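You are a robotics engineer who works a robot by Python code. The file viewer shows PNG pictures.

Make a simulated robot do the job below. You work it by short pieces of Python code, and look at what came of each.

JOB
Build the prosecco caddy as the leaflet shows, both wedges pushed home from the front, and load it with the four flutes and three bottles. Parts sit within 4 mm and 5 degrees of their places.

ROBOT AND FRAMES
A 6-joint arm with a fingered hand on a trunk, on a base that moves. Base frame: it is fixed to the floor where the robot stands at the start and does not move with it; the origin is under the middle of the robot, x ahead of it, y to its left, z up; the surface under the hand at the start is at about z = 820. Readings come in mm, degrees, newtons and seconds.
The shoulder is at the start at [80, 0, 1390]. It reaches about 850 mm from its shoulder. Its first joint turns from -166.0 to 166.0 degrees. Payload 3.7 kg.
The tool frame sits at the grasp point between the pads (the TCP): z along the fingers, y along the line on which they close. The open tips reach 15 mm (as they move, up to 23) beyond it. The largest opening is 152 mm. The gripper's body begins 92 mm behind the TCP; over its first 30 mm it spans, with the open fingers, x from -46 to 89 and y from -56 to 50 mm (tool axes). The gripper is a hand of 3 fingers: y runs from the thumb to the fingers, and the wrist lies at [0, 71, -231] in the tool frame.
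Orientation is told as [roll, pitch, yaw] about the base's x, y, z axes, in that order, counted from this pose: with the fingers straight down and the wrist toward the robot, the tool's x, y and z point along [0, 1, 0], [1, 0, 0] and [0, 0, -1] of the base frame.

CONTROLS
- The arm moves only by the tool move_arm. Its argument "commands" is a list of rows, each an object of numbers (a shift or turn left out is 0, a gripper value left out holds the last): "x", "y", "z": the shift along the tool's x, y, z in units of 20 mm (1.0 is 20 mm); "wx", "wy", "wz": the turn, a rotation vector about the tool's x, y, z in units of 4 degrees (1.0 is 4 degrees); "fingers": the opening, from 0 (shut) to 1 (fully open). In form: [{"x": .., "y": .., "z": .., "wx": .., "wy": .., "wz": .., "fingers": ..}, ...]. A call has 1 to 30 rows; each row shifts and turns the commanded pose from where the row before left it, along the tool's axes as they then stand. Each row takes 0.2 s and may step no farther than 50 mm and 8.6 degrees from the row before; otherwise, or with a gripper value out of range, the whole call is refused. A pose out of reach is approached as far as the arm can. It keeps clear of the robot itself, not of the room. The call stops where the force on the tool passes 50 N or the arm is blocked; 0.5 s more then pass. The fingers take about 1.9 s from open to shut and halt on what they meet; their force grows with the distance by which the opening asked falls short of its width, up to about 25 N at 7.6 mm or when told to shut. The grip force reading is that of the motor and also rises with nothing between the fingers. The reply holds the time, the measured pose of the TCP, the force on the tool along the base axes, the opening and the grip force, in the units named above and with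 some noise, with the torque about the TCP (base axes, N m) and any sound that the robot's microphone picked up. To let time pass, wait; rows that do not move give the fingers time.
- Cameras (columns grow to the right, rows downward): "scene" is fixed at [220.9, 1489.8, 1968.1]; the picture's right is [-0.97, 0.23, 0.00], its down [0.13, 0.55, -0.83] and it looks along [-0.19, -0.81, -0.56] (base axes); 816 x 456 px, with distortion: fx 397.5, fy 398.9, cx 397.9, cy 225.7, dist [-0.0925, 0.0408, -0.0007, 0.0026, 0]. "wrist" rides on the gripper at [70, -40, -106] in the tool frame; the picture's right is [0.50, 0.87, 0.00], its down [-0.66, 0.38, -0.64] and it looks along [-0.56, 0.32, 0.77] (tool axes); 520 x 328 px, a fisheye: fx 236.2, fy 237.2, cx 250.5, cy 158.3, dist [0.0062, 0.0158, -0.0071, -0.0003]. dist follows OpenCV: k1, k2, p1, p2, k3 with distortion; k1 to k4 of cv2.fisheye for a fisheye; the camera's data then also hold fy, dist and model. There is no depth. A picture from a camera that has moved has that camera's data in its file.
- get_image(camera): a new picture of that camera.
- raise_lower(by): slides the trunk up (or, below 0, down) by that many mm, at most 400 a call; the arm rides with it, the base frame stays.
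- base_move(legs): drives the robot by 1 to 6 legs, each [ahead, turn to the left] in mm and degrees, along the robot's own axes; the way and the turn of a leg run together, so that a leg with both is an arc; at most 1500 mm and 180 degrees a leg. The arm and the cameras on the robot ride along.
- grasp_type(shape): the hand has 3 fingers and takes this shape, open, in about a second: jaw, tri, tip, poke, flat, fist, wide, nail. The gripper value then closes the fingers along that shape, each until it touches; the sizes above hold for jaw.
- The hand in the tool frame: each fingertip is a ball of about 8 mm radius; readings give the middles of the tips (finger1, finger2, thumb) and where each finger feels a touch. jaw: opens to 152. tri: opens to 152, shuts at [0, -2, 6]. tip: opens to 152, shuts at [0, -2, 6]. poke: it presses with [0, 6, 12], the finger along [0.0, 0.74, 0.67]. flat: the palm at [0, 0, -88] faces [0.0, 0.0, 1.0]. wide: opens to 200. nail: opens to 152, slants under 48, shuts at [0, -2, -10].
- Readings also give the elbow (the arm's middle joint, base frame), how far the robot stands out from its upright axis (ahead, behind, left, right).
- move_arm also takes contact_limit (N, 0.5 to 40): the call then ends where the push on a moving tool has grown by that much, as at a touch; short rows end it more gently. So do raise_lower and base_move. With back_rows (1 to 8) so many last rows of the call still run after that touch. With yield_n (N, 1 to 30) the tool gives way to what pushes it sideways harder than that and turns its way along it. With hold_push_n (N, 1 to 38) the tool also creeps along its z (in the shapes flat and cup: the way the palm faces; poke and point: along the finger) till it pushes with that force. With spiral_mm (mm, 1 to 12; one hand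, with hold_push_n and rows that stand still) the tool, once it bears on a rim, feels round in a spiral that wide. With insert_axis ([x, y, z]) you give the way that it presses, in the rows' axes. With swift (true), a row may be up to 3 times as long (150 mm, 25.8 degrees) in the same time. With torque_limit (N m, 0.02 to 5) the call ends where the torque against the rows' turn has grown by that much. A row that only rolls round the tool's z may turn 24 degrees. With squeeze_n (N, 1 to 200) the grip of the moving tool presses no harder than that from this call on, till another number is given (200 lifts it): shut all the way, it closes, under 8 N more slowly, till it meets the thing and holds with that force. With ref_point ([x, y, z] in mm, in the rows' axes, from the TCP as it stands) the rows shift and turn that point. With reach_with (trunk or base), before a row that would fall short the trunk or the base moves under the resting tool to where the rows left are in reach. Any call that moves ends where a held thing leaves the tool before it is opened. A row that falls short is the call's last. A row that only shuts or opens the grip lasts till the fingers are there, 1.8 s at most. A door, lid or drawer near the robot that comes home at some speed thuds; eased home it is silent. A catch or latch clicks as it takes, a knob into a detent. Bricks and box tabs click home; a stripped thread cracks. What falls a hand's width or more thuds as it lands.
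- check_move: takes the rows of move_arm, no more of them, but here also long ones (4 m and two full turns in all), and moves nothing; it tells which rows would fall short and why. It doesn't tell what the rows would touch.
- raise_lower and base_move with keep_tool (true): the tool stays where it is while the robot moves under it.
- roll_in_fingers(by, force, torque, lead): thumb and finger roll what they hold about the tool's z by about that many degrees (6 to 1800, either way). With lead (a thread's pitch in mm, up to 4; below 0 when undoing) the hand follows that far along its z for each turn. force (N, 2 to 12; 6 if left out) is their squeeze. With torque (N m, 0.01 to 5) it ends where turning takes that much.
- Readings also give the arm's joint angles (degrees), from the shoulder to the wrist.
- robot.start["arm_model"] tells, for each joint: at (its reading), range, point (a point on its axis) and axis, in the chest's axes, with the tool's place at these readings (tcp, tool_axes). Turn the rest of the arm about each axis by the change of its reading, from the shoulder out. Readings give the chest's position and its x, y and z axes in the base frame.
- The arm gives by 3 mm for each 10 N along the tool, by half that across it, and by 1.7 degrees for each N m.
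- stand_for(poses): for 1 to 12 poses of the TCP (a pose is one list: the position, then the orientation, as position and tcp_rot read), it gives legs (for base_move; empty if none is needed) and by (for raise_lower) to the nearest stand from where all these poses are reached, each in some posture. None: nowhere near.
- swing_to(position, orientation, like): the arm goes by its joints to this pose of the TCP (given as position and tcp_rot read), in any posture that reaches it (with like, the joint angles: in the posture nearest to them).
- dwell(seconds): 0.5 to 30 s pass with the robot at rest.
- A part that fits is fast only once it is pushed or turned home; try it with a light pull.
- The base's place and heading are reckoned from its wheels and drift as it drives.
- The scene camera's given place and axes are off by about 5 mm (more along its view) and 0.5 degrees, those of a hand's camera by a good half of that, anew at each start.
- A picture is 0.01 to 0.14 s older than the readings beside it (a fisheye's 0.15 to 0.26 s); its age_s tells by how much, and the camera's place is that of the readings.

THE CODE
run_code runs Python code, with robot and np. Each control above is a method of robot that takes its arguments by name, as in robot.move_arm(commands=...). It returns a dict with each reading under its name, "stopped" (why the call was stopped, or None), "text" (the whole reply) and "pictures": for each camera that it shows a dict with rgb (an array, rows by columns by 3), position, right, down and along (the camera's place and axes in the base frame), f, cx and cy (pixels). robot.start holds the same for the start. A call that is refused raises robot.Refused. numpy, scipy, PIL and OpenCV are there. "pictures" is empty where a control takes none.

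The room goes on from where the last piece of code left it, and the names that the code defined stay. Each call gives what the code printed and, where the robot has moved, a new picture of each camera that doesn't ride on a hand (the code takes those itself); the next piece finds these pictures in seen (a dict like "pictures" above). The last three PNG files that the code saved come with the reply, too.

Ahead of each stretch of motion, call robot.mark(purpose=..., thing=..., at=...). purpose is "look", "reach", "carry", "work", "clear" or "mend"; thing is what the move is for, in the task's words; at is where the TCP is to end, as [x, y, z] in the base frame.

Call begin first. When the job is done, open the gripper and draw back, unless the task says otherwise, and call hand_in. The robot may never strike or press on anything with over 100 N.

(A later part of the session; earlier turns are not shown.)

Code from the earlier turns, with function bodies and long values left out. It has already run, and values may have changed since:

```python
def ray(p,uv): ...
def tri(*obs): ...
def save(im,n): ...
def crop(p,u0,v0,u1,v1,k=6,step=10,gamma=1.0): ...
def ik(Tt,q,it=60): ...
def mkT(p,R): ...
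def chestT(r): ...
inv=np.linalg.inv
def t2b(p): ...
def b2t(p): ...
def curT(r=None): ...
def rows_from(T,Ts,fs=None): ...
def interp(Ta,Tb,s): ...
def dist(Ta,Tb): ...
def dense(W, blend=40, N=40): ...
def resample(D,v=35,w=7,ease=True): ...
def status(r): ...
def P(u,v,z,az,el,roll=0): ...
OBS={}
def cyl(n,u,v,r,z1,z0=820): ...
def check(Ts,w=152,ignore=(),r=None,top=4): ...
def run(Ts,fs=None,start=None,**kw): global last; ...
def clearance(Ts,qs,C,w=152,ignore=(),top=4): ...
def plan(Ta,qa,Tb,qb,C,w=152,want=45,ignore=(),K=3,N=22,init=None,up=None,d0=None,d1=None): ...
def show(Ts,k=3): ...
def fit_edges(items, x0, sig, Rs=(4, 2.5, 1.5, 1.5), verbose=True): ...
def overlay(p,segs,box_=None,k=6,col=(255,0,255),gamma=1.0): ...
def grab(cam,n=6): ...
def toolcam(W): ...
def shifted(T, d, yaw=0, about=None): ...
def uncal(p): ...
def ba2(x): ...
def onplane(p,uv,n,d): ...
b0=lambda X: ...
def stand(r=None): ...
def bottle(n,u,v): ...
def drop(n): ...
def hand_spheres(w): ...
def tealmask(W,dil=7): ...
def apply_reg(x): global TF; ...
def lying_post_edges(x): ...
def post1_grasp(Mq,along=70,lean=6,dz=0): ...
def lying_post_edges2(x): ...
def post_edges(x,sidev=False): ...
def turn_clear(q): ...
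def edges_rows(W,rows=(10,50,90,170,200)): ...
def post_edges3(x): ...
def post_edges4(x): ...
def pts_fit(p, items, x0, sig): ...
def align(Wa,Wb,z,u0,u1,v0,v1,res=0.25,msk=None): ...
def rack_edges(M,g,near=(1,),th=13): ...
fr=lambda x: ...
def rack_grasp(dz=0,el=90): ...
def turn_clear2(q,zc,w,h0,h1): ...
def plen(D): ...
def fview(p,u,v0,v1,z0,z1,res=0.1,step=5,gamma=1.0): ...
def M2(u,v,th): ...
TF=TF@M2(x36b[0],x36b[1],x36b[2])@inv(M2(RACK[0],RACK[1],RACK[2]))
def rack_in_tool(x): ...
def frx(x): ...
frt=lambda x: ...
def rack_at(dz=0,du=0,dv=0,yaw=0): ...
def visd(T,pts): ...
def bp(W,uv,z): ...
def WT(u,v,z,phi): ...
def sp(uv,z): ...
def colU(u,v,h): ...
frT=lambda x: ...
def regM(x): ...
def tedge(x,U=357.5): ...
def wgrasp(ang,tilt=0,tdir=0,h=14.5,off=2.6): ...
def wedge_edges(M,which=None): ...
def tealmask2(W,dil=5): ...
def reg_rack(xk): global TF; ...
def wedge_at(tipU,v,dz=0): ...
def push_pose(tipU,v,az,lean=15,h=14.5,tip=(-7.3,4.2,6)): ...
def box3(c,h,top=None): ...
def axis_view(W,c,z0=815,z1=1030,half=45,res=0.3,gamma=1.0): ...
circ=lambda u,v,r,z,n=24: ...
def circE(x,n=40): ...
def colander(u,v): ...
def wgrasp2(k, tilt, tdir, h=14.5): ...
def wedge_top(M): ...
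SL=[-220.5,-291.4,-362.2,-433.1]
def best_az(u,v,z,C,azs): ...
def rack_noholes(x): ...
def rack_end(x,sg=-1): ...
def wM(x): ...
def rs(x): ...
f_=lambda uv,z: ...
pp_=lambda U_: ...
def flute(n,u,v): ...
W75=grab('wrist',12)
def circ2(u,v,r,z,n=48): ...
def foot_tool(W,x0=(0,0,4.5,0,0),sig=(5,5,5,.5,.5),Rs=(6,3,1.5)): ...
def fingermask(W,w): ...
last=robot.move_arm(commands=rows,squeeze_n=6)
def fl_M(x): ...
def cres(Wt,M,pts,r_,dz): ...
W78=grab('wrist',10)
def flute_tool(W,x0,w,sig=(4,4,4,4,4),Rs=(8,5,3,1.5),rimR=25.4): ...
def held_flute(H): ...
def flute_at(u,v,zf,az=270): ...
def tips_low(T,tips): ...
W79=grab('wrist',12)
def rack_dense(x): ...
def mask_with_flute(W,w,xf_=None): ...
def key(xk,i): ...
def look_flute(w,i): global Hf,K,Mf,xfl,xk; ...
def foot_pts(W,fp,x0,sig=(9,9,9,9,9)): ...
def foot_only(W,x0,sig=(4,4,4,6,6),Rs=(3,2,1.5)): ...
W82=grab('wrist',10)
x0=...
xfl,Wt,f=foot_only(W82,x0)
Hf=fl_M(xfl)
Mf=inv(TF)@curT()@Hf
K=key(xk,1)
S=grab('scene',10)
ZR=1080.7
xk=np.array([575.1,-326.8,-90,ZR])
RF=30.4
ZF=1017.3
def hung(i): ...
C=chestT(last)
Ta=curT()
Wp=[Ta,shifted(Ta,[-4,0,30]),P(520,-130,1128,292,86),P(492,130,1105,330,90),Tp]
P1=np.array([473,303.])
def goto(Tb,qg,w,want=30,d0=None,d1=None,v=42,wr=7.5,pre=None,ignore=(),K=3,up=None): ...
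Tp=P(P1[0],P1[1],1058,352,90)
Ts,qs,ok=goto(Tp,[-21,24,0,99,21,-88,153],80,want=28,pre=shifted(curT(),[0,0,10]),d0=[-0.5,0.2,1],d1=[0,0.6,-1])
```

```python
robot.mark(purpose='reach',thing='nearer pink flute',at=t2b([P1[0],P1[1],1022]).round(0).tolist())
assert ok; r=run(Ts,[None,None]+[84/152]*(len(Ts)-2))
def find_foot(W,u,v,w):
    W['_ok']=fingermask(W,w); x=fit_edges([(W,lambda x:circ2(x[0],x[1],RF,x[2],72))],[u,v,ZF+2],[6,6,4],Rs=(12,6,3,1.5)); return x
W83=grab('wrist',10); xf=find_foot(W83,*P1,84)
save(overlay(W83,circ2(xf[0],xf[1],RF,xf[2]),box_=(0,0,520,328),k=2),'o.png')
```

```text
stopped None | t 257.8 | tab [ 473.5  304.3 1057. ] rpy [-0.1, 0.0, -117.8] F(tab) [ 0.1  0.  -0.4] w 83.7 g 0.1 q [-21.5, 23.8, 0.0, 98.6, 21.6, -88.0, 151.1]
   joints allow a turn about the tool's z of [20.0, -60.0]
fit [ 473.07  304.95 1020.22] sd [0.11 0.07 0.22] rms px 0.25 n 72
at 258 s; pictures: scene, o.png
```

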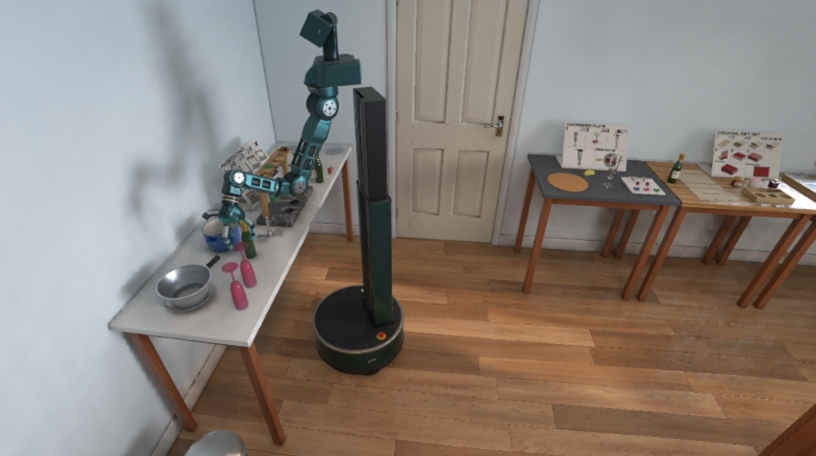

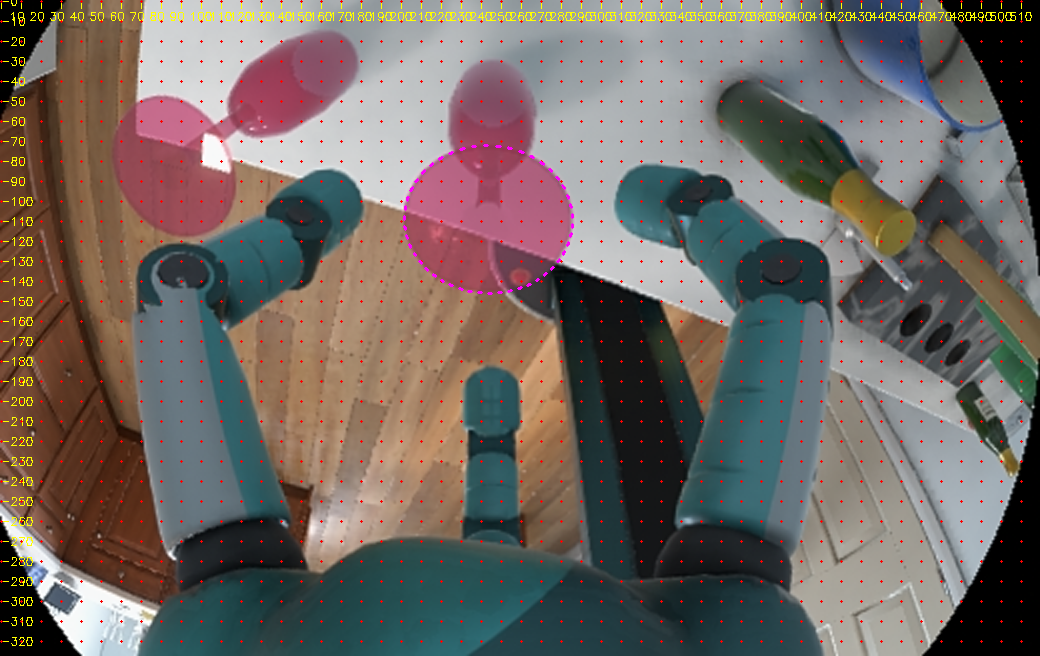

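```python
def foot_tool(W,x0=(0,0,5.5,0,0),sig=(5,5,5,.5,.5),Rs=(6,3,1.5)):
    Wt=toolcam(W); Wt['_ok']=W['_ok']
    def f(x):
        M=fl_M(x); g=lambda t:(M@[RF*np.cos(t),RF*np.sin(t),0,1])[:3]
        return [(g(t-.02),g(t+.02),1) for t in np.linspace(0,2*np.pi,90,endpoint=False)]
    return fit_edges([(Wt,f)],x0,sig,Rs=Rs),Wt,f
def descend_on_foot(xf,az):
    Ta=curT(); G=P(xf[0],xf[1],xf[2]-2.7+6,az,90)@mkT([-1.2,0.7,0],np.eye(3))
    Ts=[interp(Ta,shifted(G,[0,0,9]),0.3),interp(Ta,shifted(G,[0,0,9]),0.75),shifted(G,[0,0,8]),shifted(G,[0,0,2]),G,G]
    r=run(Ts,[84/152,82/152,80/152,77/152,75/152,75/152]); print(r['fingertips'])
    W=grab('wrist',10); W['_ok']=fingermask(W,75); return W
W84=descend_on_foot(xf,352); xt,Wt,f=foot_tool(W84)
print('foot z',b2t((curT()@[*xt[:3],1])[:3]).round(1))
save(overlay(Wt,f(xt),box_=(150,60,340,230),k=5),'o.png')
```

```text
stopped None | t 259.1 | tab [ 471.7  303.7 1023.4] rpy [-0.2, 0.1, -117.8] F(tab) [-0.2 -0.3  0.2] w 74.8 g 0.1 q [-21.7, 21.5, 0.0, 94.5, 21.8, -81.9, 148.9]
   joints allow a turn about the tool's z of [20.0, -70.0]
[[39.1, 23.2, 6.5], [-38.4, 22.6, 6.0], [0.0, -46.0, 6.1]]
fit [ 1.53 -0.07  6.11 -0.23 -0.1 ] sd [0.11 0.07 0.2  0.23 0.23] rms px 0.32 n 87
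foot z [ 473.2  303.6 1017.3]
at 259 s; pictures: scene, o.png
```

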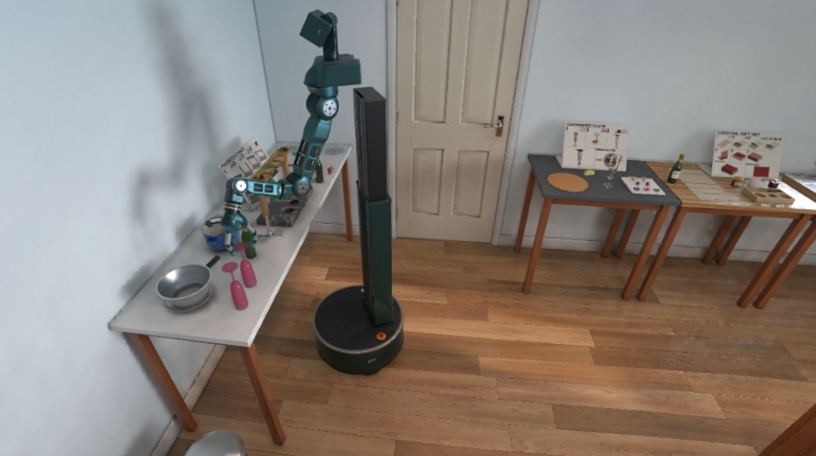

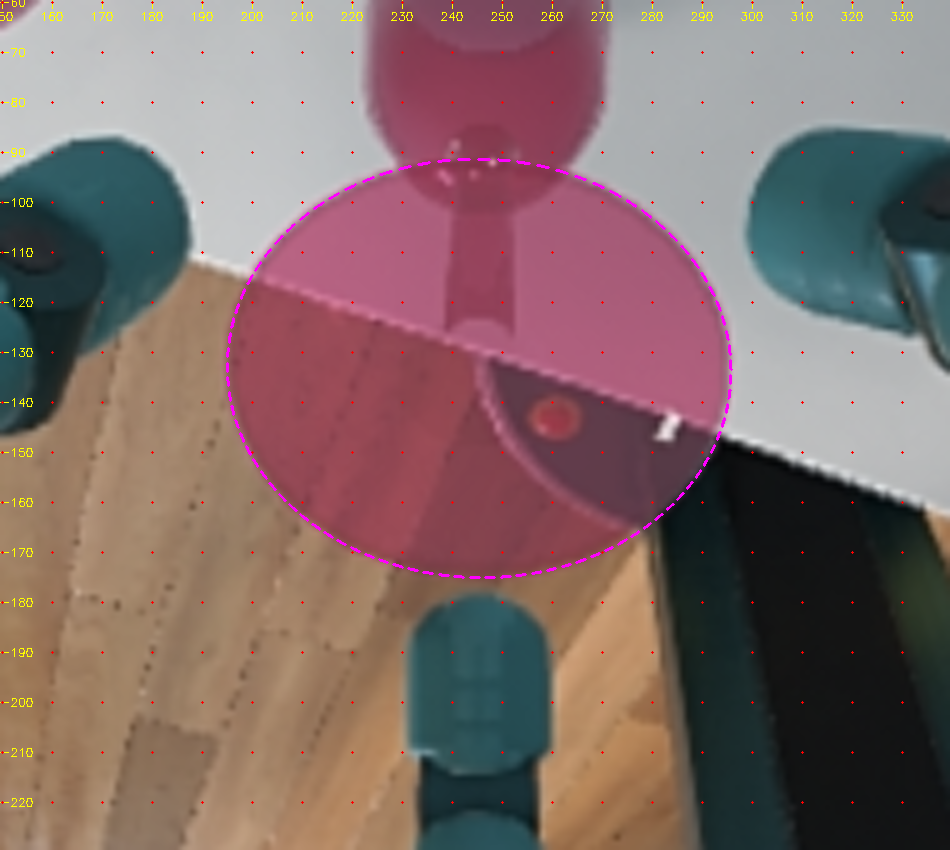

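```python
def close_on_foot(xt,zt=5.6):
    global last
    Ta=curT(); G=Ta@mkT([xt[0],xt[1],xt[2]-zt],np.eye(3))
    rows=rows_from(Ta,[G],[70/152])+[{'fingers':55/152},{},{},{},{}]
    last=robot.move_arm(commands=rows,squeeze_n=5); status(last); print(last['fingertips'])
    W=grab('wrist',10); W['_ok']=fingermask(W,60); return W
W85=close_on_foot(xt); xt,Wt,f=foot_tool(W85,sig=(5,5,5,2,2))
save(overlay(Wt,f(xt),box_=(150,20,340,230),k=5),'o.png')
```

```text
stopped None | t 261.0 | tab [ 473.1  303.6 1023.9] rpy [-0.1, 0.2, -118.0] F(tab) [ 0.2  0.1 -0.1] w 59.3 g 4.3 q [-21.5, 21.5, 0.0, 94.4, 21.9, -81.9, 148.7]
   mean force [-0.38, 0.05, 0.24]
   touch [[26.3, 16.2, 5.6], [-26.3, 15.1, 4.7], [-0.8, -31.2, 6.2]]
   joints allow a turn about the tool's z of [20.0, -70.0]
[[31.9, 18.4, 6.0], [-32.2, 18.0, 6.6], [-0.6, -38.2, 5.9]]
fit [ 0.82 -1.05  4.79 -0.5  -0.56] sd [0.15 0.1  0.26 0.29 0.31] rms px 0.25 n 67
at 261 s; pictures: scene, o.png
```

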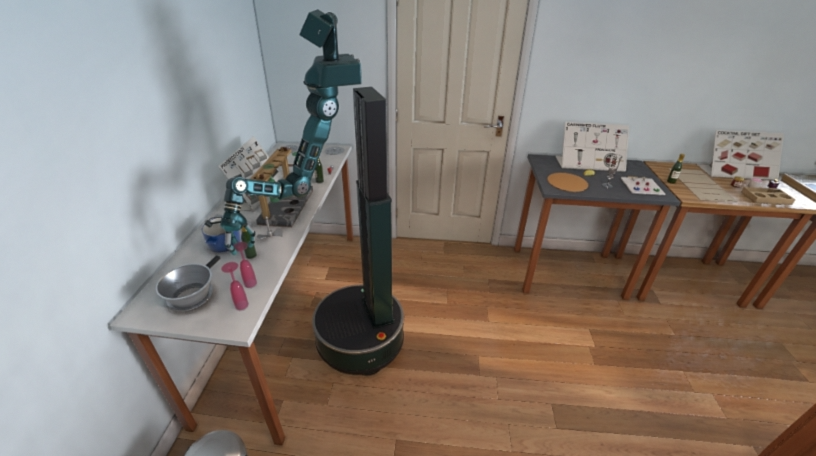

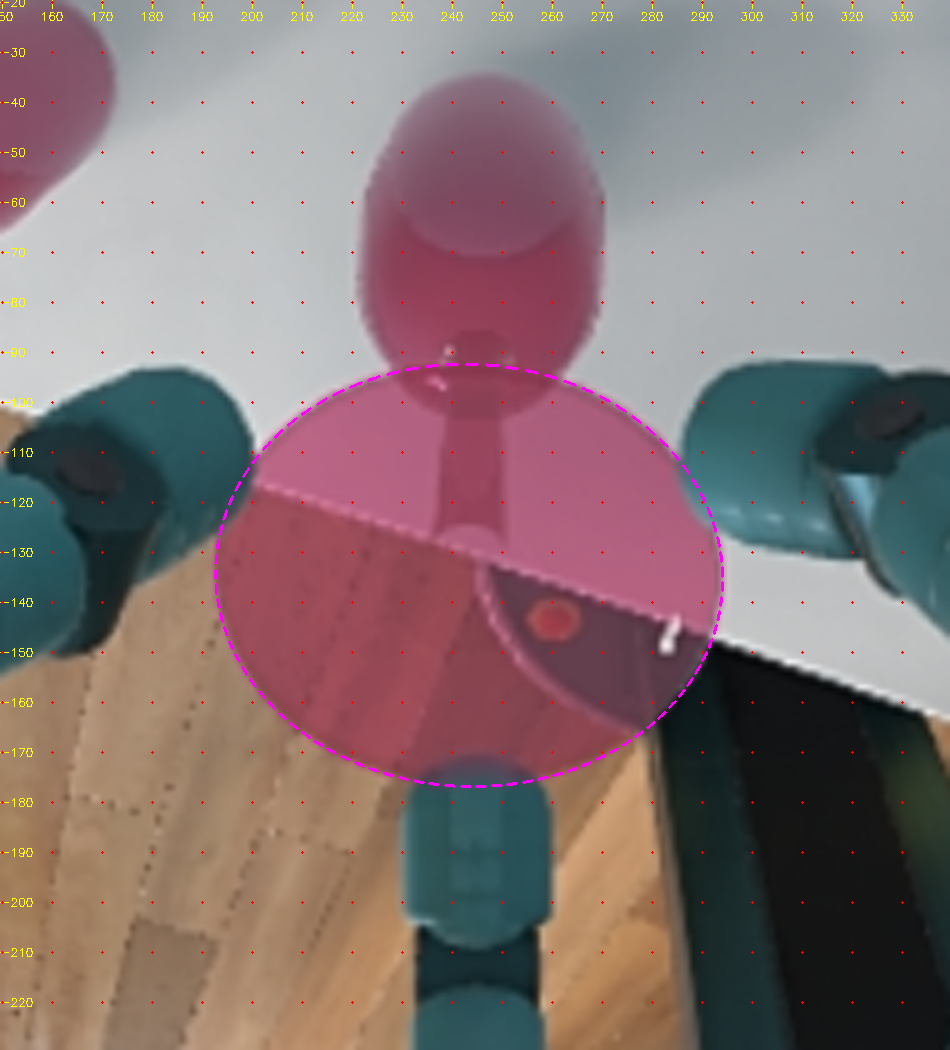

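```python
robot.mark(purpose='carry',thing='nearer pink flute',at=t2b([575,SL[3],1098]).round(0).tolist())
Ta=curT(); r=run([shifted(Ta,[0,0,z]) for z in(3,9,15,18)]); print(r['fingertips'])
W86=grab('wrist',10)
def flute_tool(W,x0,sig=(4,4,4,4,4),Rs=(4,3,1.5)):
    Wt=toolcam(W); ok=np.ones((328,520),bool); ok[268:]=False; Wt['_ok']=ok
    def f(x):
        M=fl_M(x); g=lambda t,r_,z:(M@[r_*np.cos(t),r_*np.sin(t),z,1])[:3]
        return [(g(t-.02,RF,0),g(t+.02,RF,0),1) for t in np.linspace(0,2*np.pi,72,endpoint=False)]+[(g(t-.02,25.2,196),g(t+.02,25.2,196),1) for t in np.radians(np.linspace(-30-70,-30+70,16))]
    return fit_edges([(Wt,f)],x0,sig,Rs=Rs),Wt,f
xfl,Wt,f=flute_tool(W86,xt); Hf=fl_M(xfl); HELD=held_flute(Hf); drop('fluteP1')
print(OBS['paddleshaft'],OBS['bottleL'])
def carry_path(i,extra=()):
    Ta=curT(); Mf=inv(TF)@Ta@Hf; az0=np.degrees(np.arctan2(Mf[1,0],Mf[0,0]))%360
    Wp=[Ta,flute_at(Mf[0,3]-3,Mf[1,3]-40,1068,az0-5)]+list(extra)+[flute_at(468,60,1088,322),flute_at(470,-120,1095,288),flute_at(484,SL[i],1098,270),flute_at(512,SL[i],1097.5,270)]
    Ts=resample(dense(Wp,blend=[40]+[100]*(len(Wp)-4)+[28]),v=31,w=6); qs=check(Ts,60,top=6); show(Ts,3); print(qs[::4].round(0))
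    cm=robot.check_move(commands=rows_from(Ta,Ts)[:30])['text']; print(cm.split('\n')[0]); return Ts,'every row is in reach' in cm
Ts,ok=carry_path(3)
```

```text
stopped None | t 262.1 | tab [ 473.1  303.4 1041.7] rpy [0.0, 0.1, -117.8] F(tab) [-0.9  0.  -0.9] w 59.4 g 4.9 q [-21.5, 22.6, 0.0, 96.8, 21.7, -85.1, 150.1]
   touch [[27.3, 16.1, 6.2], [-26.0, 16.1, 5.9], [-1.1, -31.0, 6.1]]
   joints allow a turn about the tool's z of [20.0, -60.0]
[[31.9, 18.4, 6.0], [-32.2, 18.0, 6.6], [-0.6, -38.2, 5.9]]
fit [ 1.24 -1.25  4.42 -0.04  0.15] sd [0.1  0.07 0.16 0.09 0.07] rms px 0.36 n 79
('c', 527, -50, 9, 820, 925) ('c', 549, 110, 26, 820, 960)
rows 27 ikerr 0.0 margin 4.0 maxdq 7.0 qend [ 81.  33.   0.  93.  32. -99. 138.] [('rack', (7, 'thumb', 26)), ('paddleshaft', (22, 'flute', 12)), ('hung1foot', (23, 'thumb', 20)), ('wedgeL', (25, 'thumbmid', 16)), ('table', (27, 'flute', 0)), ('bottleL', (28, 'flute', 6))]
[[472, 294, 1049], [469, 216, 1077], [468, 125, 1086], [467, 34, 1093], [468, -58, 1097], [470, -149, 1099], [474, -241, 1101], [478, -333, 1101], [485, -424, 1102]]
[[ -21.   22.    0.  100.   21.  -87.  151.]
 [ -10.   12.    0.  123.   20.  -99.  158.]
 [   8.    4.    0.  138.   22. -106.  159.]
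 [  33.    1.    0.  143.   24. -109.  158.]
 [  57.    6.    0.  138.   30. -111.  153.]
 [  74.   17.    0.  122.   34. -110.  145.]
 [  83.   30.    0.   99.   34. -102.  138.]]
every row is in reach
at 262 s; pictures: scene
```

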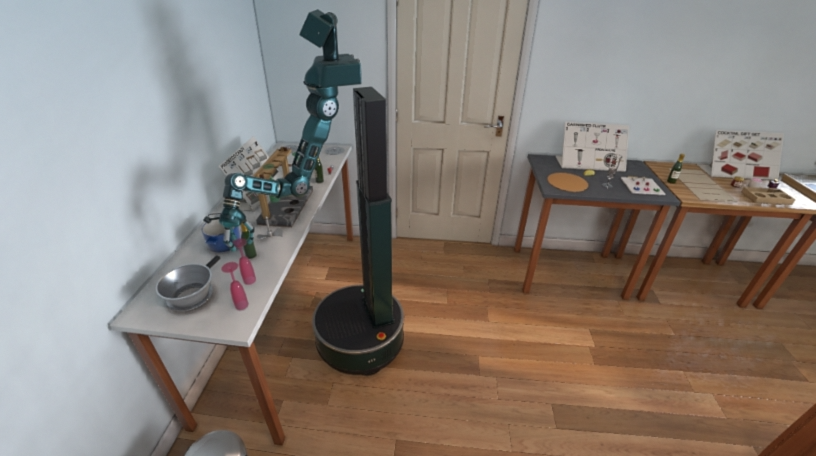

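```python
ps=tri((W75,(378.5,25)),(W83,(452,141.5)))[0]; print('shaft top',b2t(ps).round(0),'bottle top',bp(W83,(447,115),1012))
assert ok and b2t(ps)[0]>518
r=run(Ts); print(r['fingertips'])
def at_slot(i,w=60,first=False):
    global xfl,xk,K,Hf,Mf
    W=grab('wrist',10); xfl,Wt,f=flute_tool(W,xfl) if first else foot_tool(dict(W,_ok=fingermask(W,w)),xfl,sig=(3,3,3,.7,.7),Rs=(4,3,1.5))
    W['_ok']=mask_with_flute(W,w,xfl); xk=fit_edges([(W,rack_dense)],xk,[5,5,1,3],Rs=(6,3,2,1.5)); K=key(xk,i)
    Hf=fl_M(xfl); Mf=inv(TF)@curT()@Hf
    print('key',K.round(1),'foot',Mf[:3,3].round(1),'stem at rack',(Mf@[0,0,Mf[2,3]-K[2]+5,1])[:3].round(1),tips_low(curT(),last['fingertips']))
    return W
W87=at_slot(3)
save(overlay(W87,rack_dense(xk)[::2],box_=(0,0,520,328),k=2),'o.png')
```

```text
shaft top [520. -50. 921.] bottle top [ 549.1  127.1 1012. ]
stopped None | t 268.0 | tab [ 508.2 -432.8 1102. ] rpy [-0.3, 0.1, 160.1] F(tab) [ 0.  -0.1 -1.6] w 58.3 g 5.0 q [81.0, 32.4, 0.0, 93.4, 32.4, -98.8, 137.9]
   touch [[26.2, 15.6, 5.8], [-25.7, 14.6, 6.7], [-1.3, -30.7, 6.3]]
   joints allow a turn about the tool's z of [40.0, -30.0]
[[31.9, 18.4, 6.0], [-32.2, 18.0, 6.6], [-0.6, -38.2, 5.9]]
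fit [ 1.65 -1.52  4.49  0.76  0.61] sd [0.17 0.11 0.29 0.3  0.32] rms px 0.49 n 65
fit [ 572.29 -327.19  -90.09 1081.36] sd [0.07 0.22 0.05 0.2 ] rms px 0.56 n 70
key [ 572.1 -433.5 1081.4] foot [ 509.7 -434.4 1097.5] stem at rack [ 510.1 -434.5 1076.4] [np.float64(1086.8), np.float64(1086.5), np.float64(1087.2)]
at 268 s; pictures: scene, o.png
```

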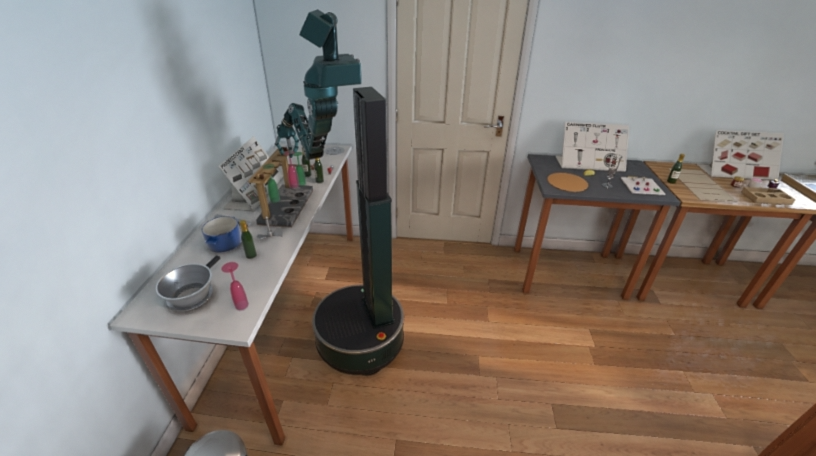

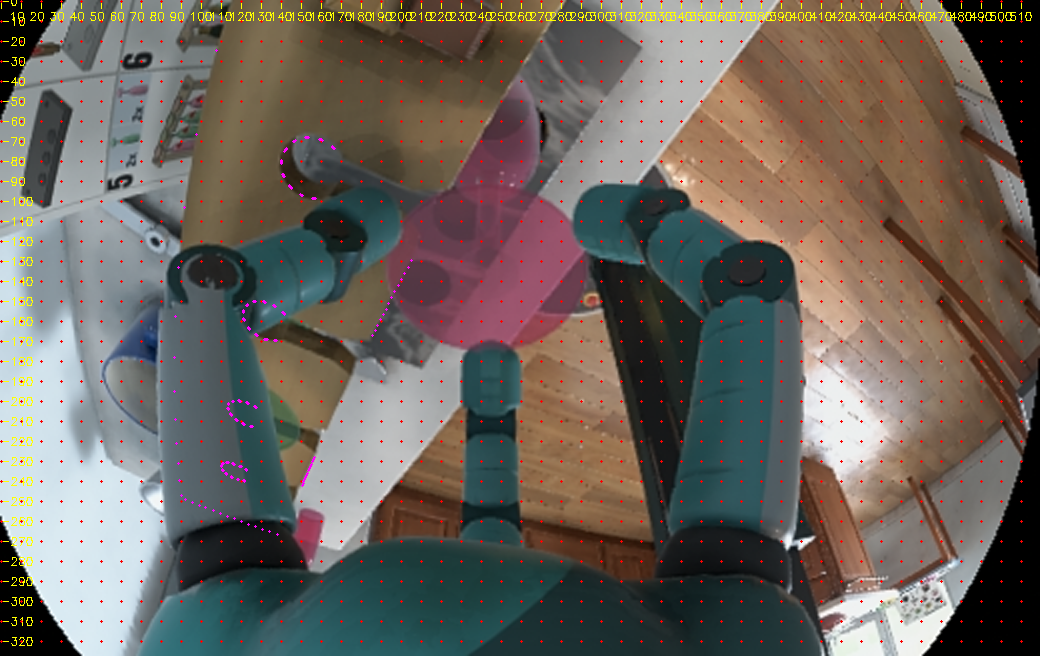

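```python
def slide_in(az,dzf=15.5):
    Ta=curT(); Mf=inv(TF)@Ta@Hf; az0=np.degrees(np.arctan2(Mf[1,0],Mf[0,0]))%360
    Ts=resample(dense([Ta,flute_at(K[0]-50,K[1],K[2]+dzf,az0+(az-az0)*0.25),flute_at(K[0],K[1],K[2]+dzf,az)],blend=5),v=5,w=1.6,ease=False); check(Ts,60,ignore=('rack',))
    cm=robot.check_move(commands=rows_from(Ta,Ts)[:30])['text']; assert 'every row is in reach' in cm,cm
    r=run(Ts,contact_limit=2.5); print(r['fingertips'])
slide_in(255)
W88=at_slot(3)
save(overlay(W88,rack_dense(xk)[::2],box_=(60,0,440,260),k=3,gamma=0.8),'o.png')
```

```text
rows 13 ikerr 0.0 margin 17.0 maxdq 1.0 qend [ 73.  37.   0.  85.  20. -88. 153.] [('wedgeR', (17, 'finger', 12)), ('postR', (20, 'flute', 10)), ('postRten', (24, 'finger', 12)), ('board', (43, 'flute', 2))]
stopped None | t 271.1 | tab [ 572.8 -431.8 1101.8] rpy [-0.4, -0.8, 145.6] F(tab) [ 0.3 -1.2 -1.5] w 59.0 g 4.9 q [72.9, 37.1, 0.0, 84.6, 20.2, -87.7, 153.0]
   touch [[26.2, 16.2, 5.4], [-25.8, 14.8, 5.6], [-1.1, -31.4, 6.2]]
   joints allow a turn about the tool's z of [20.0, -70.0]
[[31.9, 18.4, 6.0], [-32.2, 18.0, 6.6], [-0.6, -38.2, 5.9]]
fit [ 0.54 -0.92  6.65 -0.61 -1.13] sd [0.2  0.14 0.35 0.33 0.39] rms px 0.38 n 66
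fit [ 573.84 -328.88  -89.97 1079.55] sd [0.06 0.21 0.03 0.12] rms px 0.36 n 138
key [ 573.9 -435.2 1079.5] foot [ 573.5 -432.5 1095.1] stem at rack [ 573.1 -431.9 1074.6] [np.float64(1086.8), np.float64(1086.7), np.float64(1086.4)]
at 271 s; pictures: scene, o.png
```

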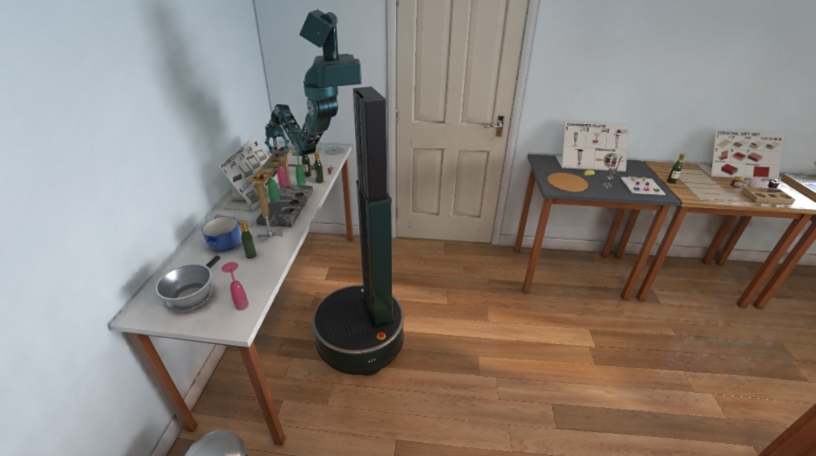

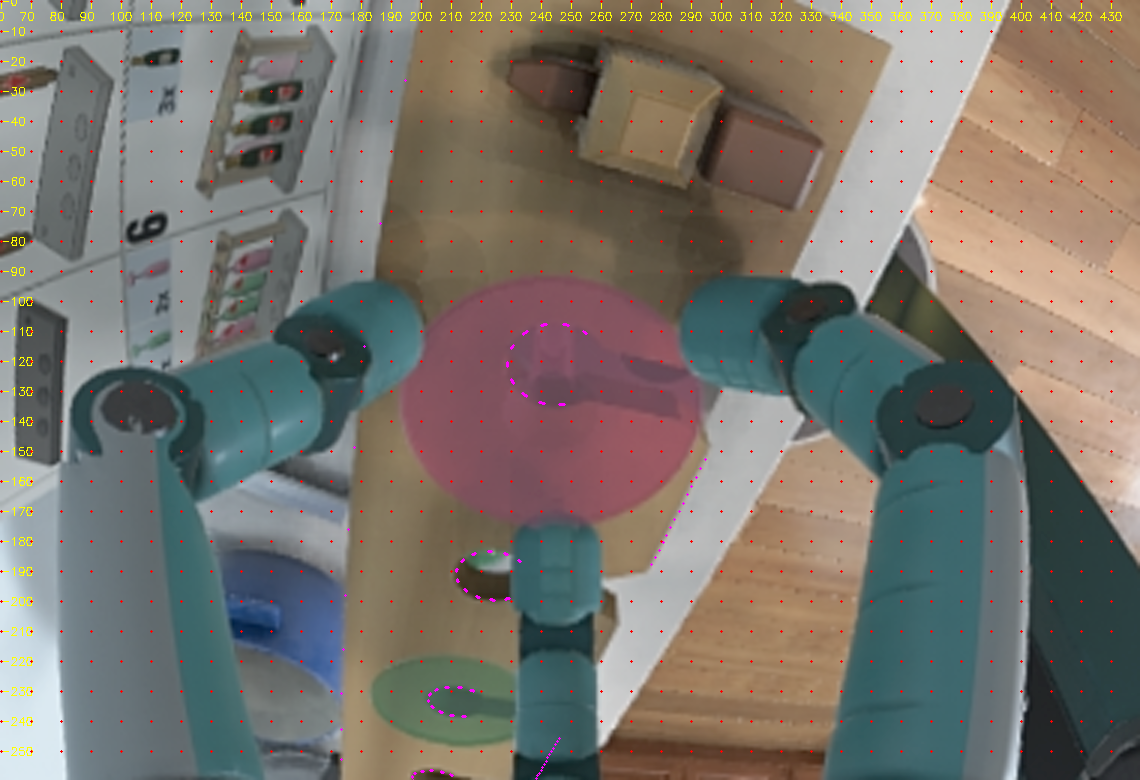

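```python
save(crop(W88,220,0,345,80,k=10,step=5,gamma=0.8),'c0.png')
def release_flute(i,gap=1.2):
    global xfl,xk,K,Mf
    Ta=curT(); d=K[:2]-Mf[:2,3]; dz=K[2]+gap-min(tips_low(Ta,last['fingertips'])); print('move',d.round(1),round(dz,1)); assert np.hypot(*d)<5 and -9<dz<1
    Tl=shifted(Ta,[d[0],d[1],dz]); ws=[None,None,None,61,64,67,70,70,70]
    r=run([interp(Ta,Tl,0.45),interp(Ta,Tl,0.85)]+[Tl]*7,[None if w_ is None else w_/152 for w_ in ws]); print(r['fingertips'])
    W=grab('wrist',10); W['_ok']=fingermask(W,70)
    Mx=inv(curT())@TF@mkT([K[0],K[1],K[2]+1.8],np.eye(3))
    xfl,Wt,f=foot_tool(W,[*Mx[:3,3],0,0],sig=(4,4,3,1,1),Rs=(7,4,2,1.5)); Mf=inv(TF)@curT()@fl_M(xfl)
    W['_ok']=mask_with_flute(W,70,xfl); xk=fit_edges([(W,rack_dense)],xk,[5,5,1,3],Rs=(4,2,1.5)); K=key(xk,i)
    cam=b2t(W['position']); F=Mf[:3,3]; F2=cam+(F-cam)*(K[2]+1.7-cam[2])/(F[2]-cam[2])
    print('key',K.round(1),'foot',F.round(1),'on the rack',F2.round(1),'offset',(F2-K)[:2].round(1))
    save(overlay(Wt,f(xfl),box_=(150,60,350,220),k=5,gamma=0.7),'o.png'); return W
W89=release_flute(3)
```

```text
move [ 0.4 -2.7] -5.7
stopped None | t 273.4 | tab [ 573.3 -433.4 1094.8] rpy [-0.5, -0.9, 144.9] F(tab) [ 0.  -0.4 -0.7] w 69.4 g 0.0 q [73.0, 36.9, 0.0, 83.6, 20.0, -86.4, 152.9]
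   mean force [0.03, -0.08, -0.1]
   joints allow a turn about the tool's z of [20.0, -80.0]
[[37.1, 20.9, 5.5], [-37.5, 20.9, 6.5], [-0.1, -43.2, 6.2]]
fit [ 1.32 -1.49 14.19  0.77 -0.37] sd [0.15 0.09 0.29 0.3  0.31] rms px 0.41 n 86
fit [ 573.03 -328.27  -89.93 1080.01] sd [0.06 0.26 0.03 0.14] rms px 0.35 n 132
key [ 573.2 -434.6 1080. ] foot [ 574.2 -434.9 1080.6] on the rack [ 574.3 -435.6 1081.7] offset [ 1.2 -1. ]
at 273 s; pictures: scene, c0.png, o.png
```

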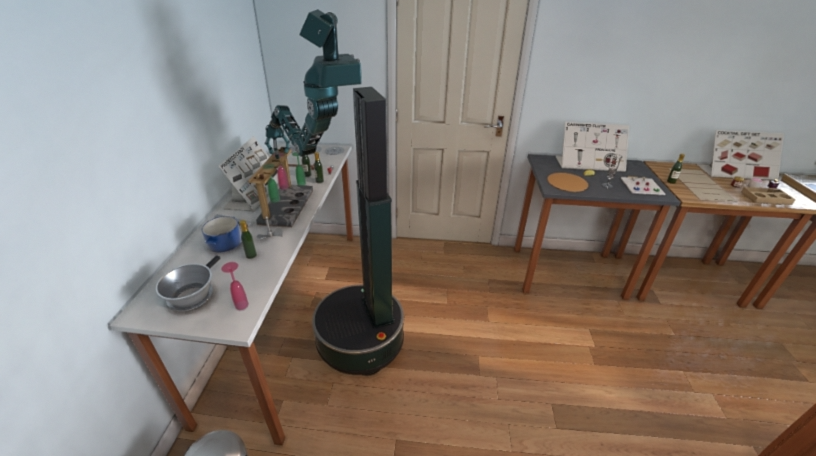

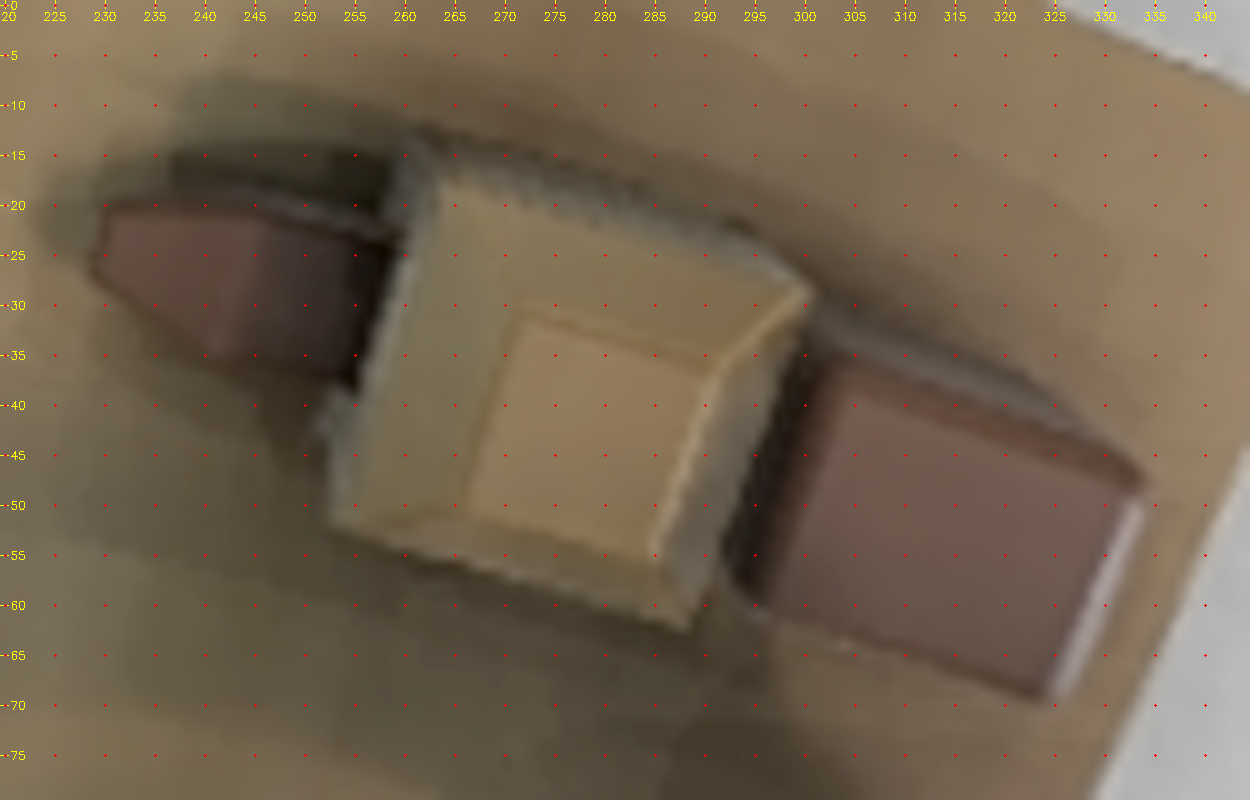

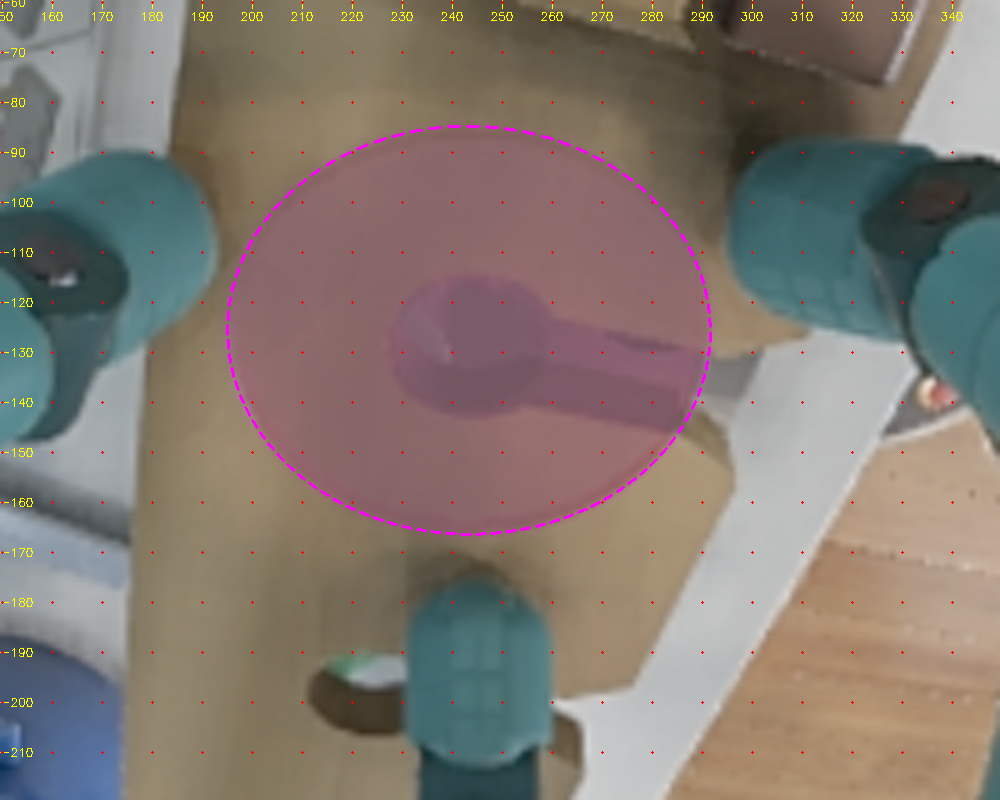

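```python
hung(3); HELD=[]
Wt=toolcam(W85)
def on_x(Wt,uv,x):
    d=np.ravel(ray(Wt,uv)); o=Wt['position']; return (o+d*(x-o[0])/d[0]).round(1)
for nm,W,a,b in(('w59',W85,(167.5,113.5),(103,137)),('w35',W78,(190,122),(120,138)),('w75',W84,(157,109),(94,136))):
    print(nm,[on_x(toolcam(W),uv,xx) for uv in(a,b) for xx in(7,9)])
GR=np.array([531,-592.5])+[-1.9,-1.5]; drop('fluteGR'); flute('fluteGR',*GR); drop('bottleR2'); bottle('bottleR2',528,-710); drop('bottleL'); bottle('bottleL',549,123)
C=chestT(last)
for az in(230,235,240,245): print(az,[(lambda q,e:(q.round(0).tolist(),round(e)))(*ik(inv(C)@P(GR[0],GR[1],z,az,90),[80,50,0,50,20,-80,150])) for z in(1100,1135)])
```

```text
w59 [array([  7. , -46.4, -11.5]), array([  9. , -46.1, -14.4]), array([  7. , -65.1, -43.8]), array([  9. , -64.3, -45.7])]
w35 [array([  7. , -34.3, -10.3]), array([  9. , -34.4, -13.3]), array([  7. , -58.9, -40.4]), array([  9. , -58.3, -42.5])]
w75 [array([  7. , -52.1, -11.6]), array([  9. , -51.7, -14.5]), array([  7. , -68.4, -45.3]), array([  9. , -67.5, -47.2])]
230 [([85.0, 55.0, 0.0, 47.0, 13.0, -65.0, 159.0], 0), ([85.0, 56.0, 0.0, 52.0, 13.0, -70.0, 161.0], 0)]
235 [([85.0, 56.0, 0.0, 46.0, 17.0, -65.0, 153.0], 0), ([85.0, 57.0, 0.0, 51.0, 16.0, -71.0, 155.0], 0)]
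240 [([86.0, 57.0, 0.0, 44.0, 21.0, -66.0, 147.0], 0), ([86.0, 58.0, 0.0, 49.0, 20.0, -72.0, 150.0], 0)]
245 [([86.0, 58.0, 0.0, 41.0, 24.0, -67.0, 141.0], 0), ([86.0, 59.0, 0.0, 47.0, 23.0, -73.0, 144.0], 0)]
at 273 s; pictures: none, as the robot has not moved
```

```python
Tp=P(GR[0],GR[1],1135,238,90)
Ta=curT(); Ts=resample(dense([Ta,shifted(Ta,[0,0,42]),Tp],blend=30),v=32,w=6); qs=check(Ts,72,top=5); show(Ts,1)
cm=robot.check_move(commands=rows_from(Ta,Ts))['text']; assert 'every row is in reach' in cm,cm
robot.mark(purpose='reach',thing='right green flute',at=t2b([GR[0],GR[1],1023]).round(0).tolist())
r=run(Ts,[None]*4+[84/152]*(len(Ts)-4)); assert dist(curT(),Tp)[0]<6
print(clearance([shifted(curT(),[0,0,-77])],[np.array(last['joint angles'])],mkT([0,0,-77],np.eye(3))@chestT(last),84,top=5))
W90=grab('wrist',10); save(overlay(W90,circ2(GR[0],GR[1],RF,1020),box_=(0,0,520,328),k=2),'o.png')
```

```text
rows 9 ikerr 0.0 margin 17.0 maxdq 7.0 qend [ 86.  57.   0.  50.  18. -72. 152.] [('rack', (10, 'thumb', 0)), ('hung3foot', (10, 'thumb', 0)), ('wedgeR', (14, 'finger', 0)), ('postRten', (21, 'thumb', 3)), ('postR', (31, 'finger', 0))]
[[573, -433, 1106], [573, -436, 1127], [566, -460, 1136], [558, -487, 1136], [551, -514, 1136], [544, -541, 1136], [536, -568, 1135], [531, -586, 1135], [529, -594, 1135]]
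stopped None | t 275.7 | tab [ 529.9 -595.  1135.9] rpy [-0.1, 0.3, 128.5] F(tab) [0.9 0.4 1.2] w 84.0 g 0.0 q [85.6, 57.2, 0.0, 50.3, 18.9, -71.8, 151.6]
   joints allow a turn about the tool's z of [10.0, -30.0]
[('rack', (8, 'fingermid', 0)), ('wedgeR', (26, 'fingerbase', 0)), ('fluteGRfoot', (32, 'finger', 0)), ('postRten', (34, 'fingerbase', 0)), ('postR', (36, 'fingermid', 0))]
at 276 s; pictures: scene, o.png
```

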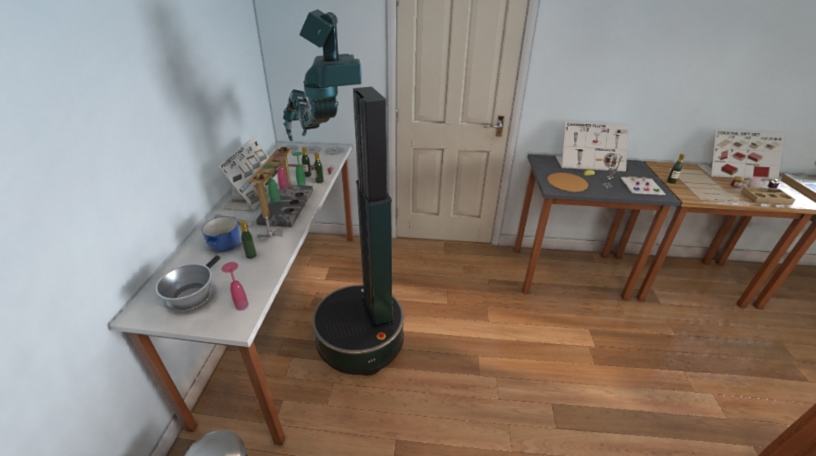

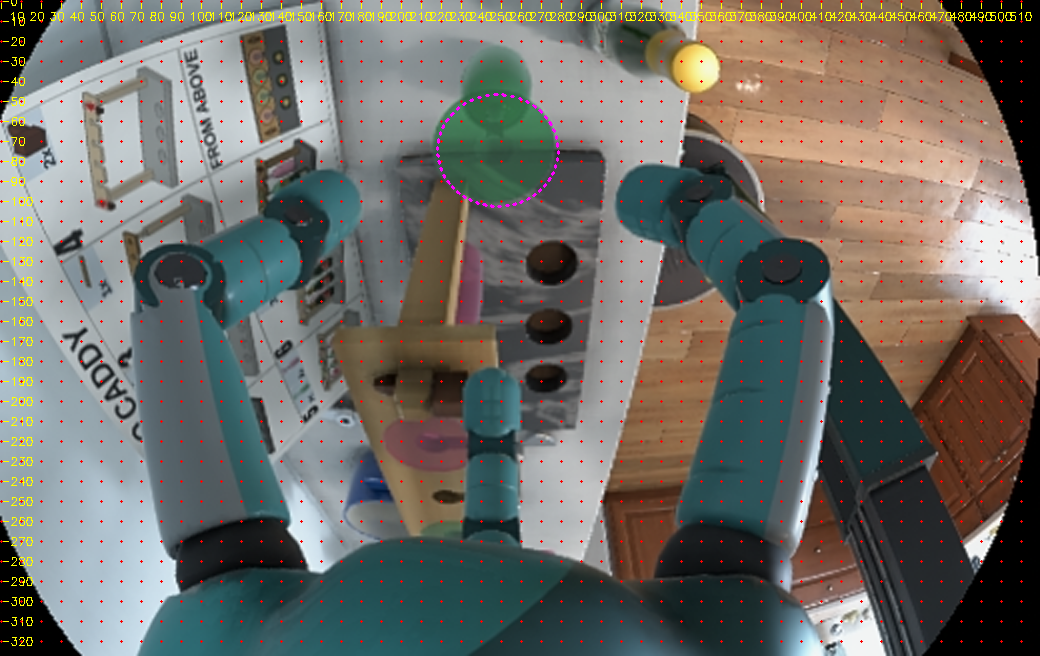

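```python
xf=find_foot(W90,*GR,84); s=stand()
print('R1 top',bp(W90,(348,33.5),1012))
for az in(255,262,270):
    for dzt in(-77,-100):
        Cn=mkT([0,0,dzt],np.eye(3))@chestT(last); o_=[]
        for z in(1023,1045,1058,1135+dzt):
            T=P(xf[0],xf[1],z,az,90); q,e=ik(inv(Cn)@T,[86,57,0,50,25,-72,140]); c_=clearance([T],[q],Cn,84,ignore=('fluteGR','fluteGRfoot','fluteGRstem'),top=1)[0]; o_.append((z,int(q[3]),round(e),c_[0],c_[1][0]))
        print(az,dzt,o_)
```

```text
fit [ 530.72 -596.98 1022.46] sd [0.09 0.17 0.51] rms px 0.44 n 71
R1 top [ 427.3 -640.1 1012. ]
255 -77 [(1023, 30, 0, 'rack', 14), (1045, 35, 0, 'rack', 16), (1058, 38, 0, 'rack', 18), (1058, 38, 0, 'rack', 18)]
255 -100 [(1023, 36, 0, 'rack', 14), (1045, 39, 0, 'rack', 16), (1058, 41, 0, 'rack', 18), (1035, 38, 0, 'rack', 14)]
262 -77 [(1023, 13, 0, 'rack', 22), (1045, 28, 0, 'rack', 23), (1058, 31, 0, 'rack', 24), (1058, 31, 0, 'rack', 24)]
262 -100 [(1023, 28, 0, 'rack', 22), (1045, 33, 0, 'rack', 23), (1058, 35, 0, 'rack', 24), (1035, 31, 0, 'rack', 22)]
270 -77 [(1023, 2, 10, 'rack', 31), (1045, 21, 3, 'rack', 31), (1058, 13, 1, 'rack', 32), (1058, 13, 1, 'rack', 32)]
270 -100 [(1023, 20, 3, 'rack', 31), (1045, 19, 0, 'rack', 31), (1058, 24, 0, 'rack', 32), (1035, 13, 1, 'rack', 31)]
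at 276 s; pictures: none, as the robot has not moved
```

```python
Tp=P(530.6,-595.3,1135,258,90); Ta=curT(); Ts=resample(dense([Ta,Tp]),v=20,w=7); check(Ts,84)
cm=robot.check_move(commands=rows_from(Ta,Ts))['text']; assert 'every row is in reach' in cm,cm
r=run(Ts,[80/152]*len(Ts)); assert dist(curT(),Tp)[0]<4
last=robot.raise_lower(by=float(1025-curT()[2,3])); status(last); print(last['fingertips'])
W91=grab('wrist',10); W91['_ok']=fingermask(W91,80); xt,Wt,f=foot_tool(W91,x0=(0,0,7,0,0),Rs=(9,5,3,1.5))
print('foot',b2t((curT()@[*xt[:3],1])[:3]).round(1))
save(overlay(Wt,f(xt),box_=(100,20,400,290),k=3),'o.png')
```

```text
rows 5 ikerr 0.0 margin 12.0 maxdq 7.0 qend [ 87.  63.   0.  37.  31. -74. 129.] [('rack', (47, 'finger', 0)), ('wedgeR', (49, 'finger', 0)), ('postRten', (54, 'finger', 0)), ('postR', (71, 'finger', 0))]
stopped None | t 277.2 | tab [ 530.5 -595.3 1134.1] rpy [0.3, 0.1, 147.9] F(tab) [ 0.2 -0.7  0.2] w 79.8 g 0.1 q [87.3, 62.3, 0.0, 39.1, 30.3, -74.9, 129.4]
   joints allow a turn about the tool's z of [30.0, -10.0]
stopped None | t 279.1 | tab [ 529.6 -595.4 1026.5] rpy [0.0, -0.1, 148.1] F(tab) [-0.3  0.1 -0.6] w 79.8 g 0.0 q [87.3, 62.4, 0.0, 38.7, 30.3, -74.8, 129.4]
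[[41.9, 23.3, 6.2], [-41.5, 24.0, 6.1], [0.5, -48.0, 6.3]]
fit [ 0.85  0.58  5.82  0.27 -0.31] sd [0.12 0.08 0.22 0.26 0.24] rms px 0.34 n 87
foot [ 528.8 -596.1 1020.7]
at 279 s; pictures: scene, o.png
```

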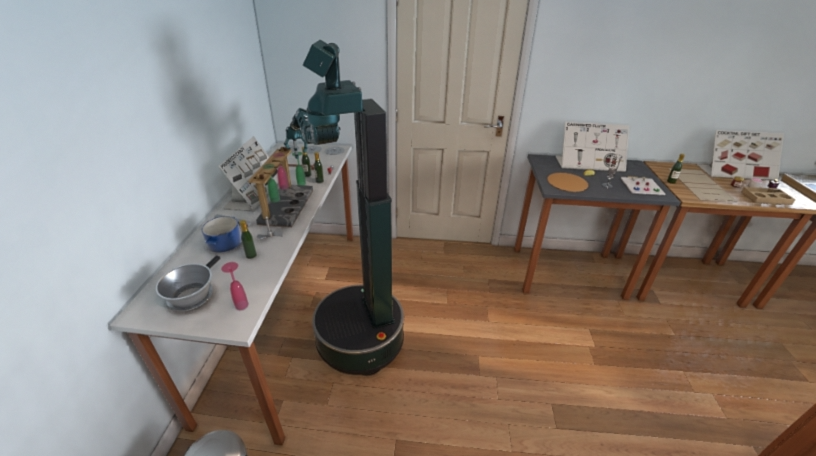

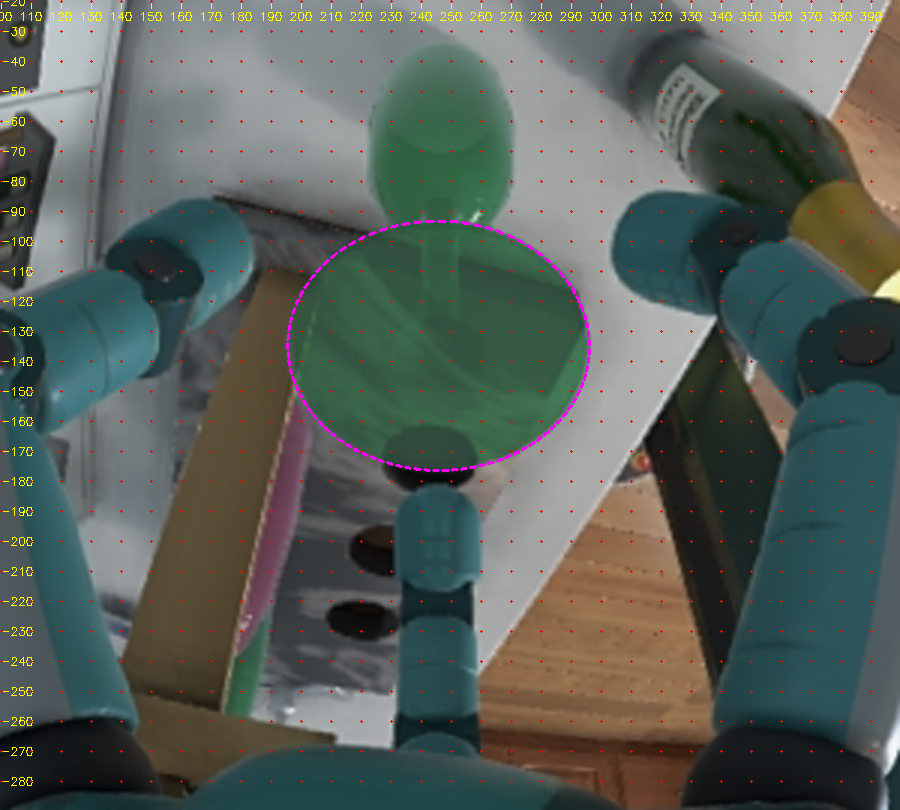

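```python
W92=close_on_foot(xt,5.8); xt,Wt,f=foot_tool(W92,sig=(5,5,5,2,2))
tz=[t[2] for t in last['touch'] if t]; print(tz)
assert len(tz)==3 and last['grip_force']>3 and 3<min(tz) and max(tz)<7.8
robot.mark(purpose='carry',thing='right green flute',at=t2b([575,SL[2],1098]).round(0).tolist())
last=robot.raise_lower(by=20); status(last)
W93=grab('wrist',10); xfl,Wt,f=flute_tool(W93,xt); save(overlay(Wt,f(xfl),box_=(150,20,340,230),k=4),'o.png')
```

```text
stopped None | t 280.9 | tab [ 528.8 -593.6 1026.4] rpy [0.0, -0.1, 148.1] F(tab) [-0.   0.6  0.3] w 59.1 g 4.9 q [87.4, 62.6, 0.0, 38.1, 30.4, -74.6, 129.1]
   mean force [-0.2, 0.14, 0.71]
   touch [[26.0, 15.9, 6.5], [-25.8, 14.8, 6.1], [-0.3, -30.9, 6.3]]
   joints allow a turn about the tool's z of [30.0, -10.0]
[[32.1, 18.0, 5.9], [-31.4, 18.8, 6.3], [0.3, -37.5, 7.3]]
fit [ 0.62 -0.67  7.22  0.21 -0.64] sd [0.18 0.14 0.33 0.34 0.36] rms px 0.34 n 66
[6.5, 6.1, 6.3]
stopped None | t 281.9 | tab [ 529.8 -595.2 1046.6] rpy [0.0, -0.2, 148.1] F(tab) [-0.   0.3 -1.3] w 58.6 g 5.1 q [87.4, 62.6, 0.0, 38.5, 30.4, -74.9, 129.3]
   touch [[26.0, 15.8, 7.8], [-26.8, 14.4, 8.0], [-1.1, -31.5, 8.1]]
fit [ 0.96 -0.9   7.83 -0.45 -0.19] sd [0.1  0.08 0.17 0.09 0.07] rms px 0.39 n 79
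at 282 s; pictures: scene, o.png
```

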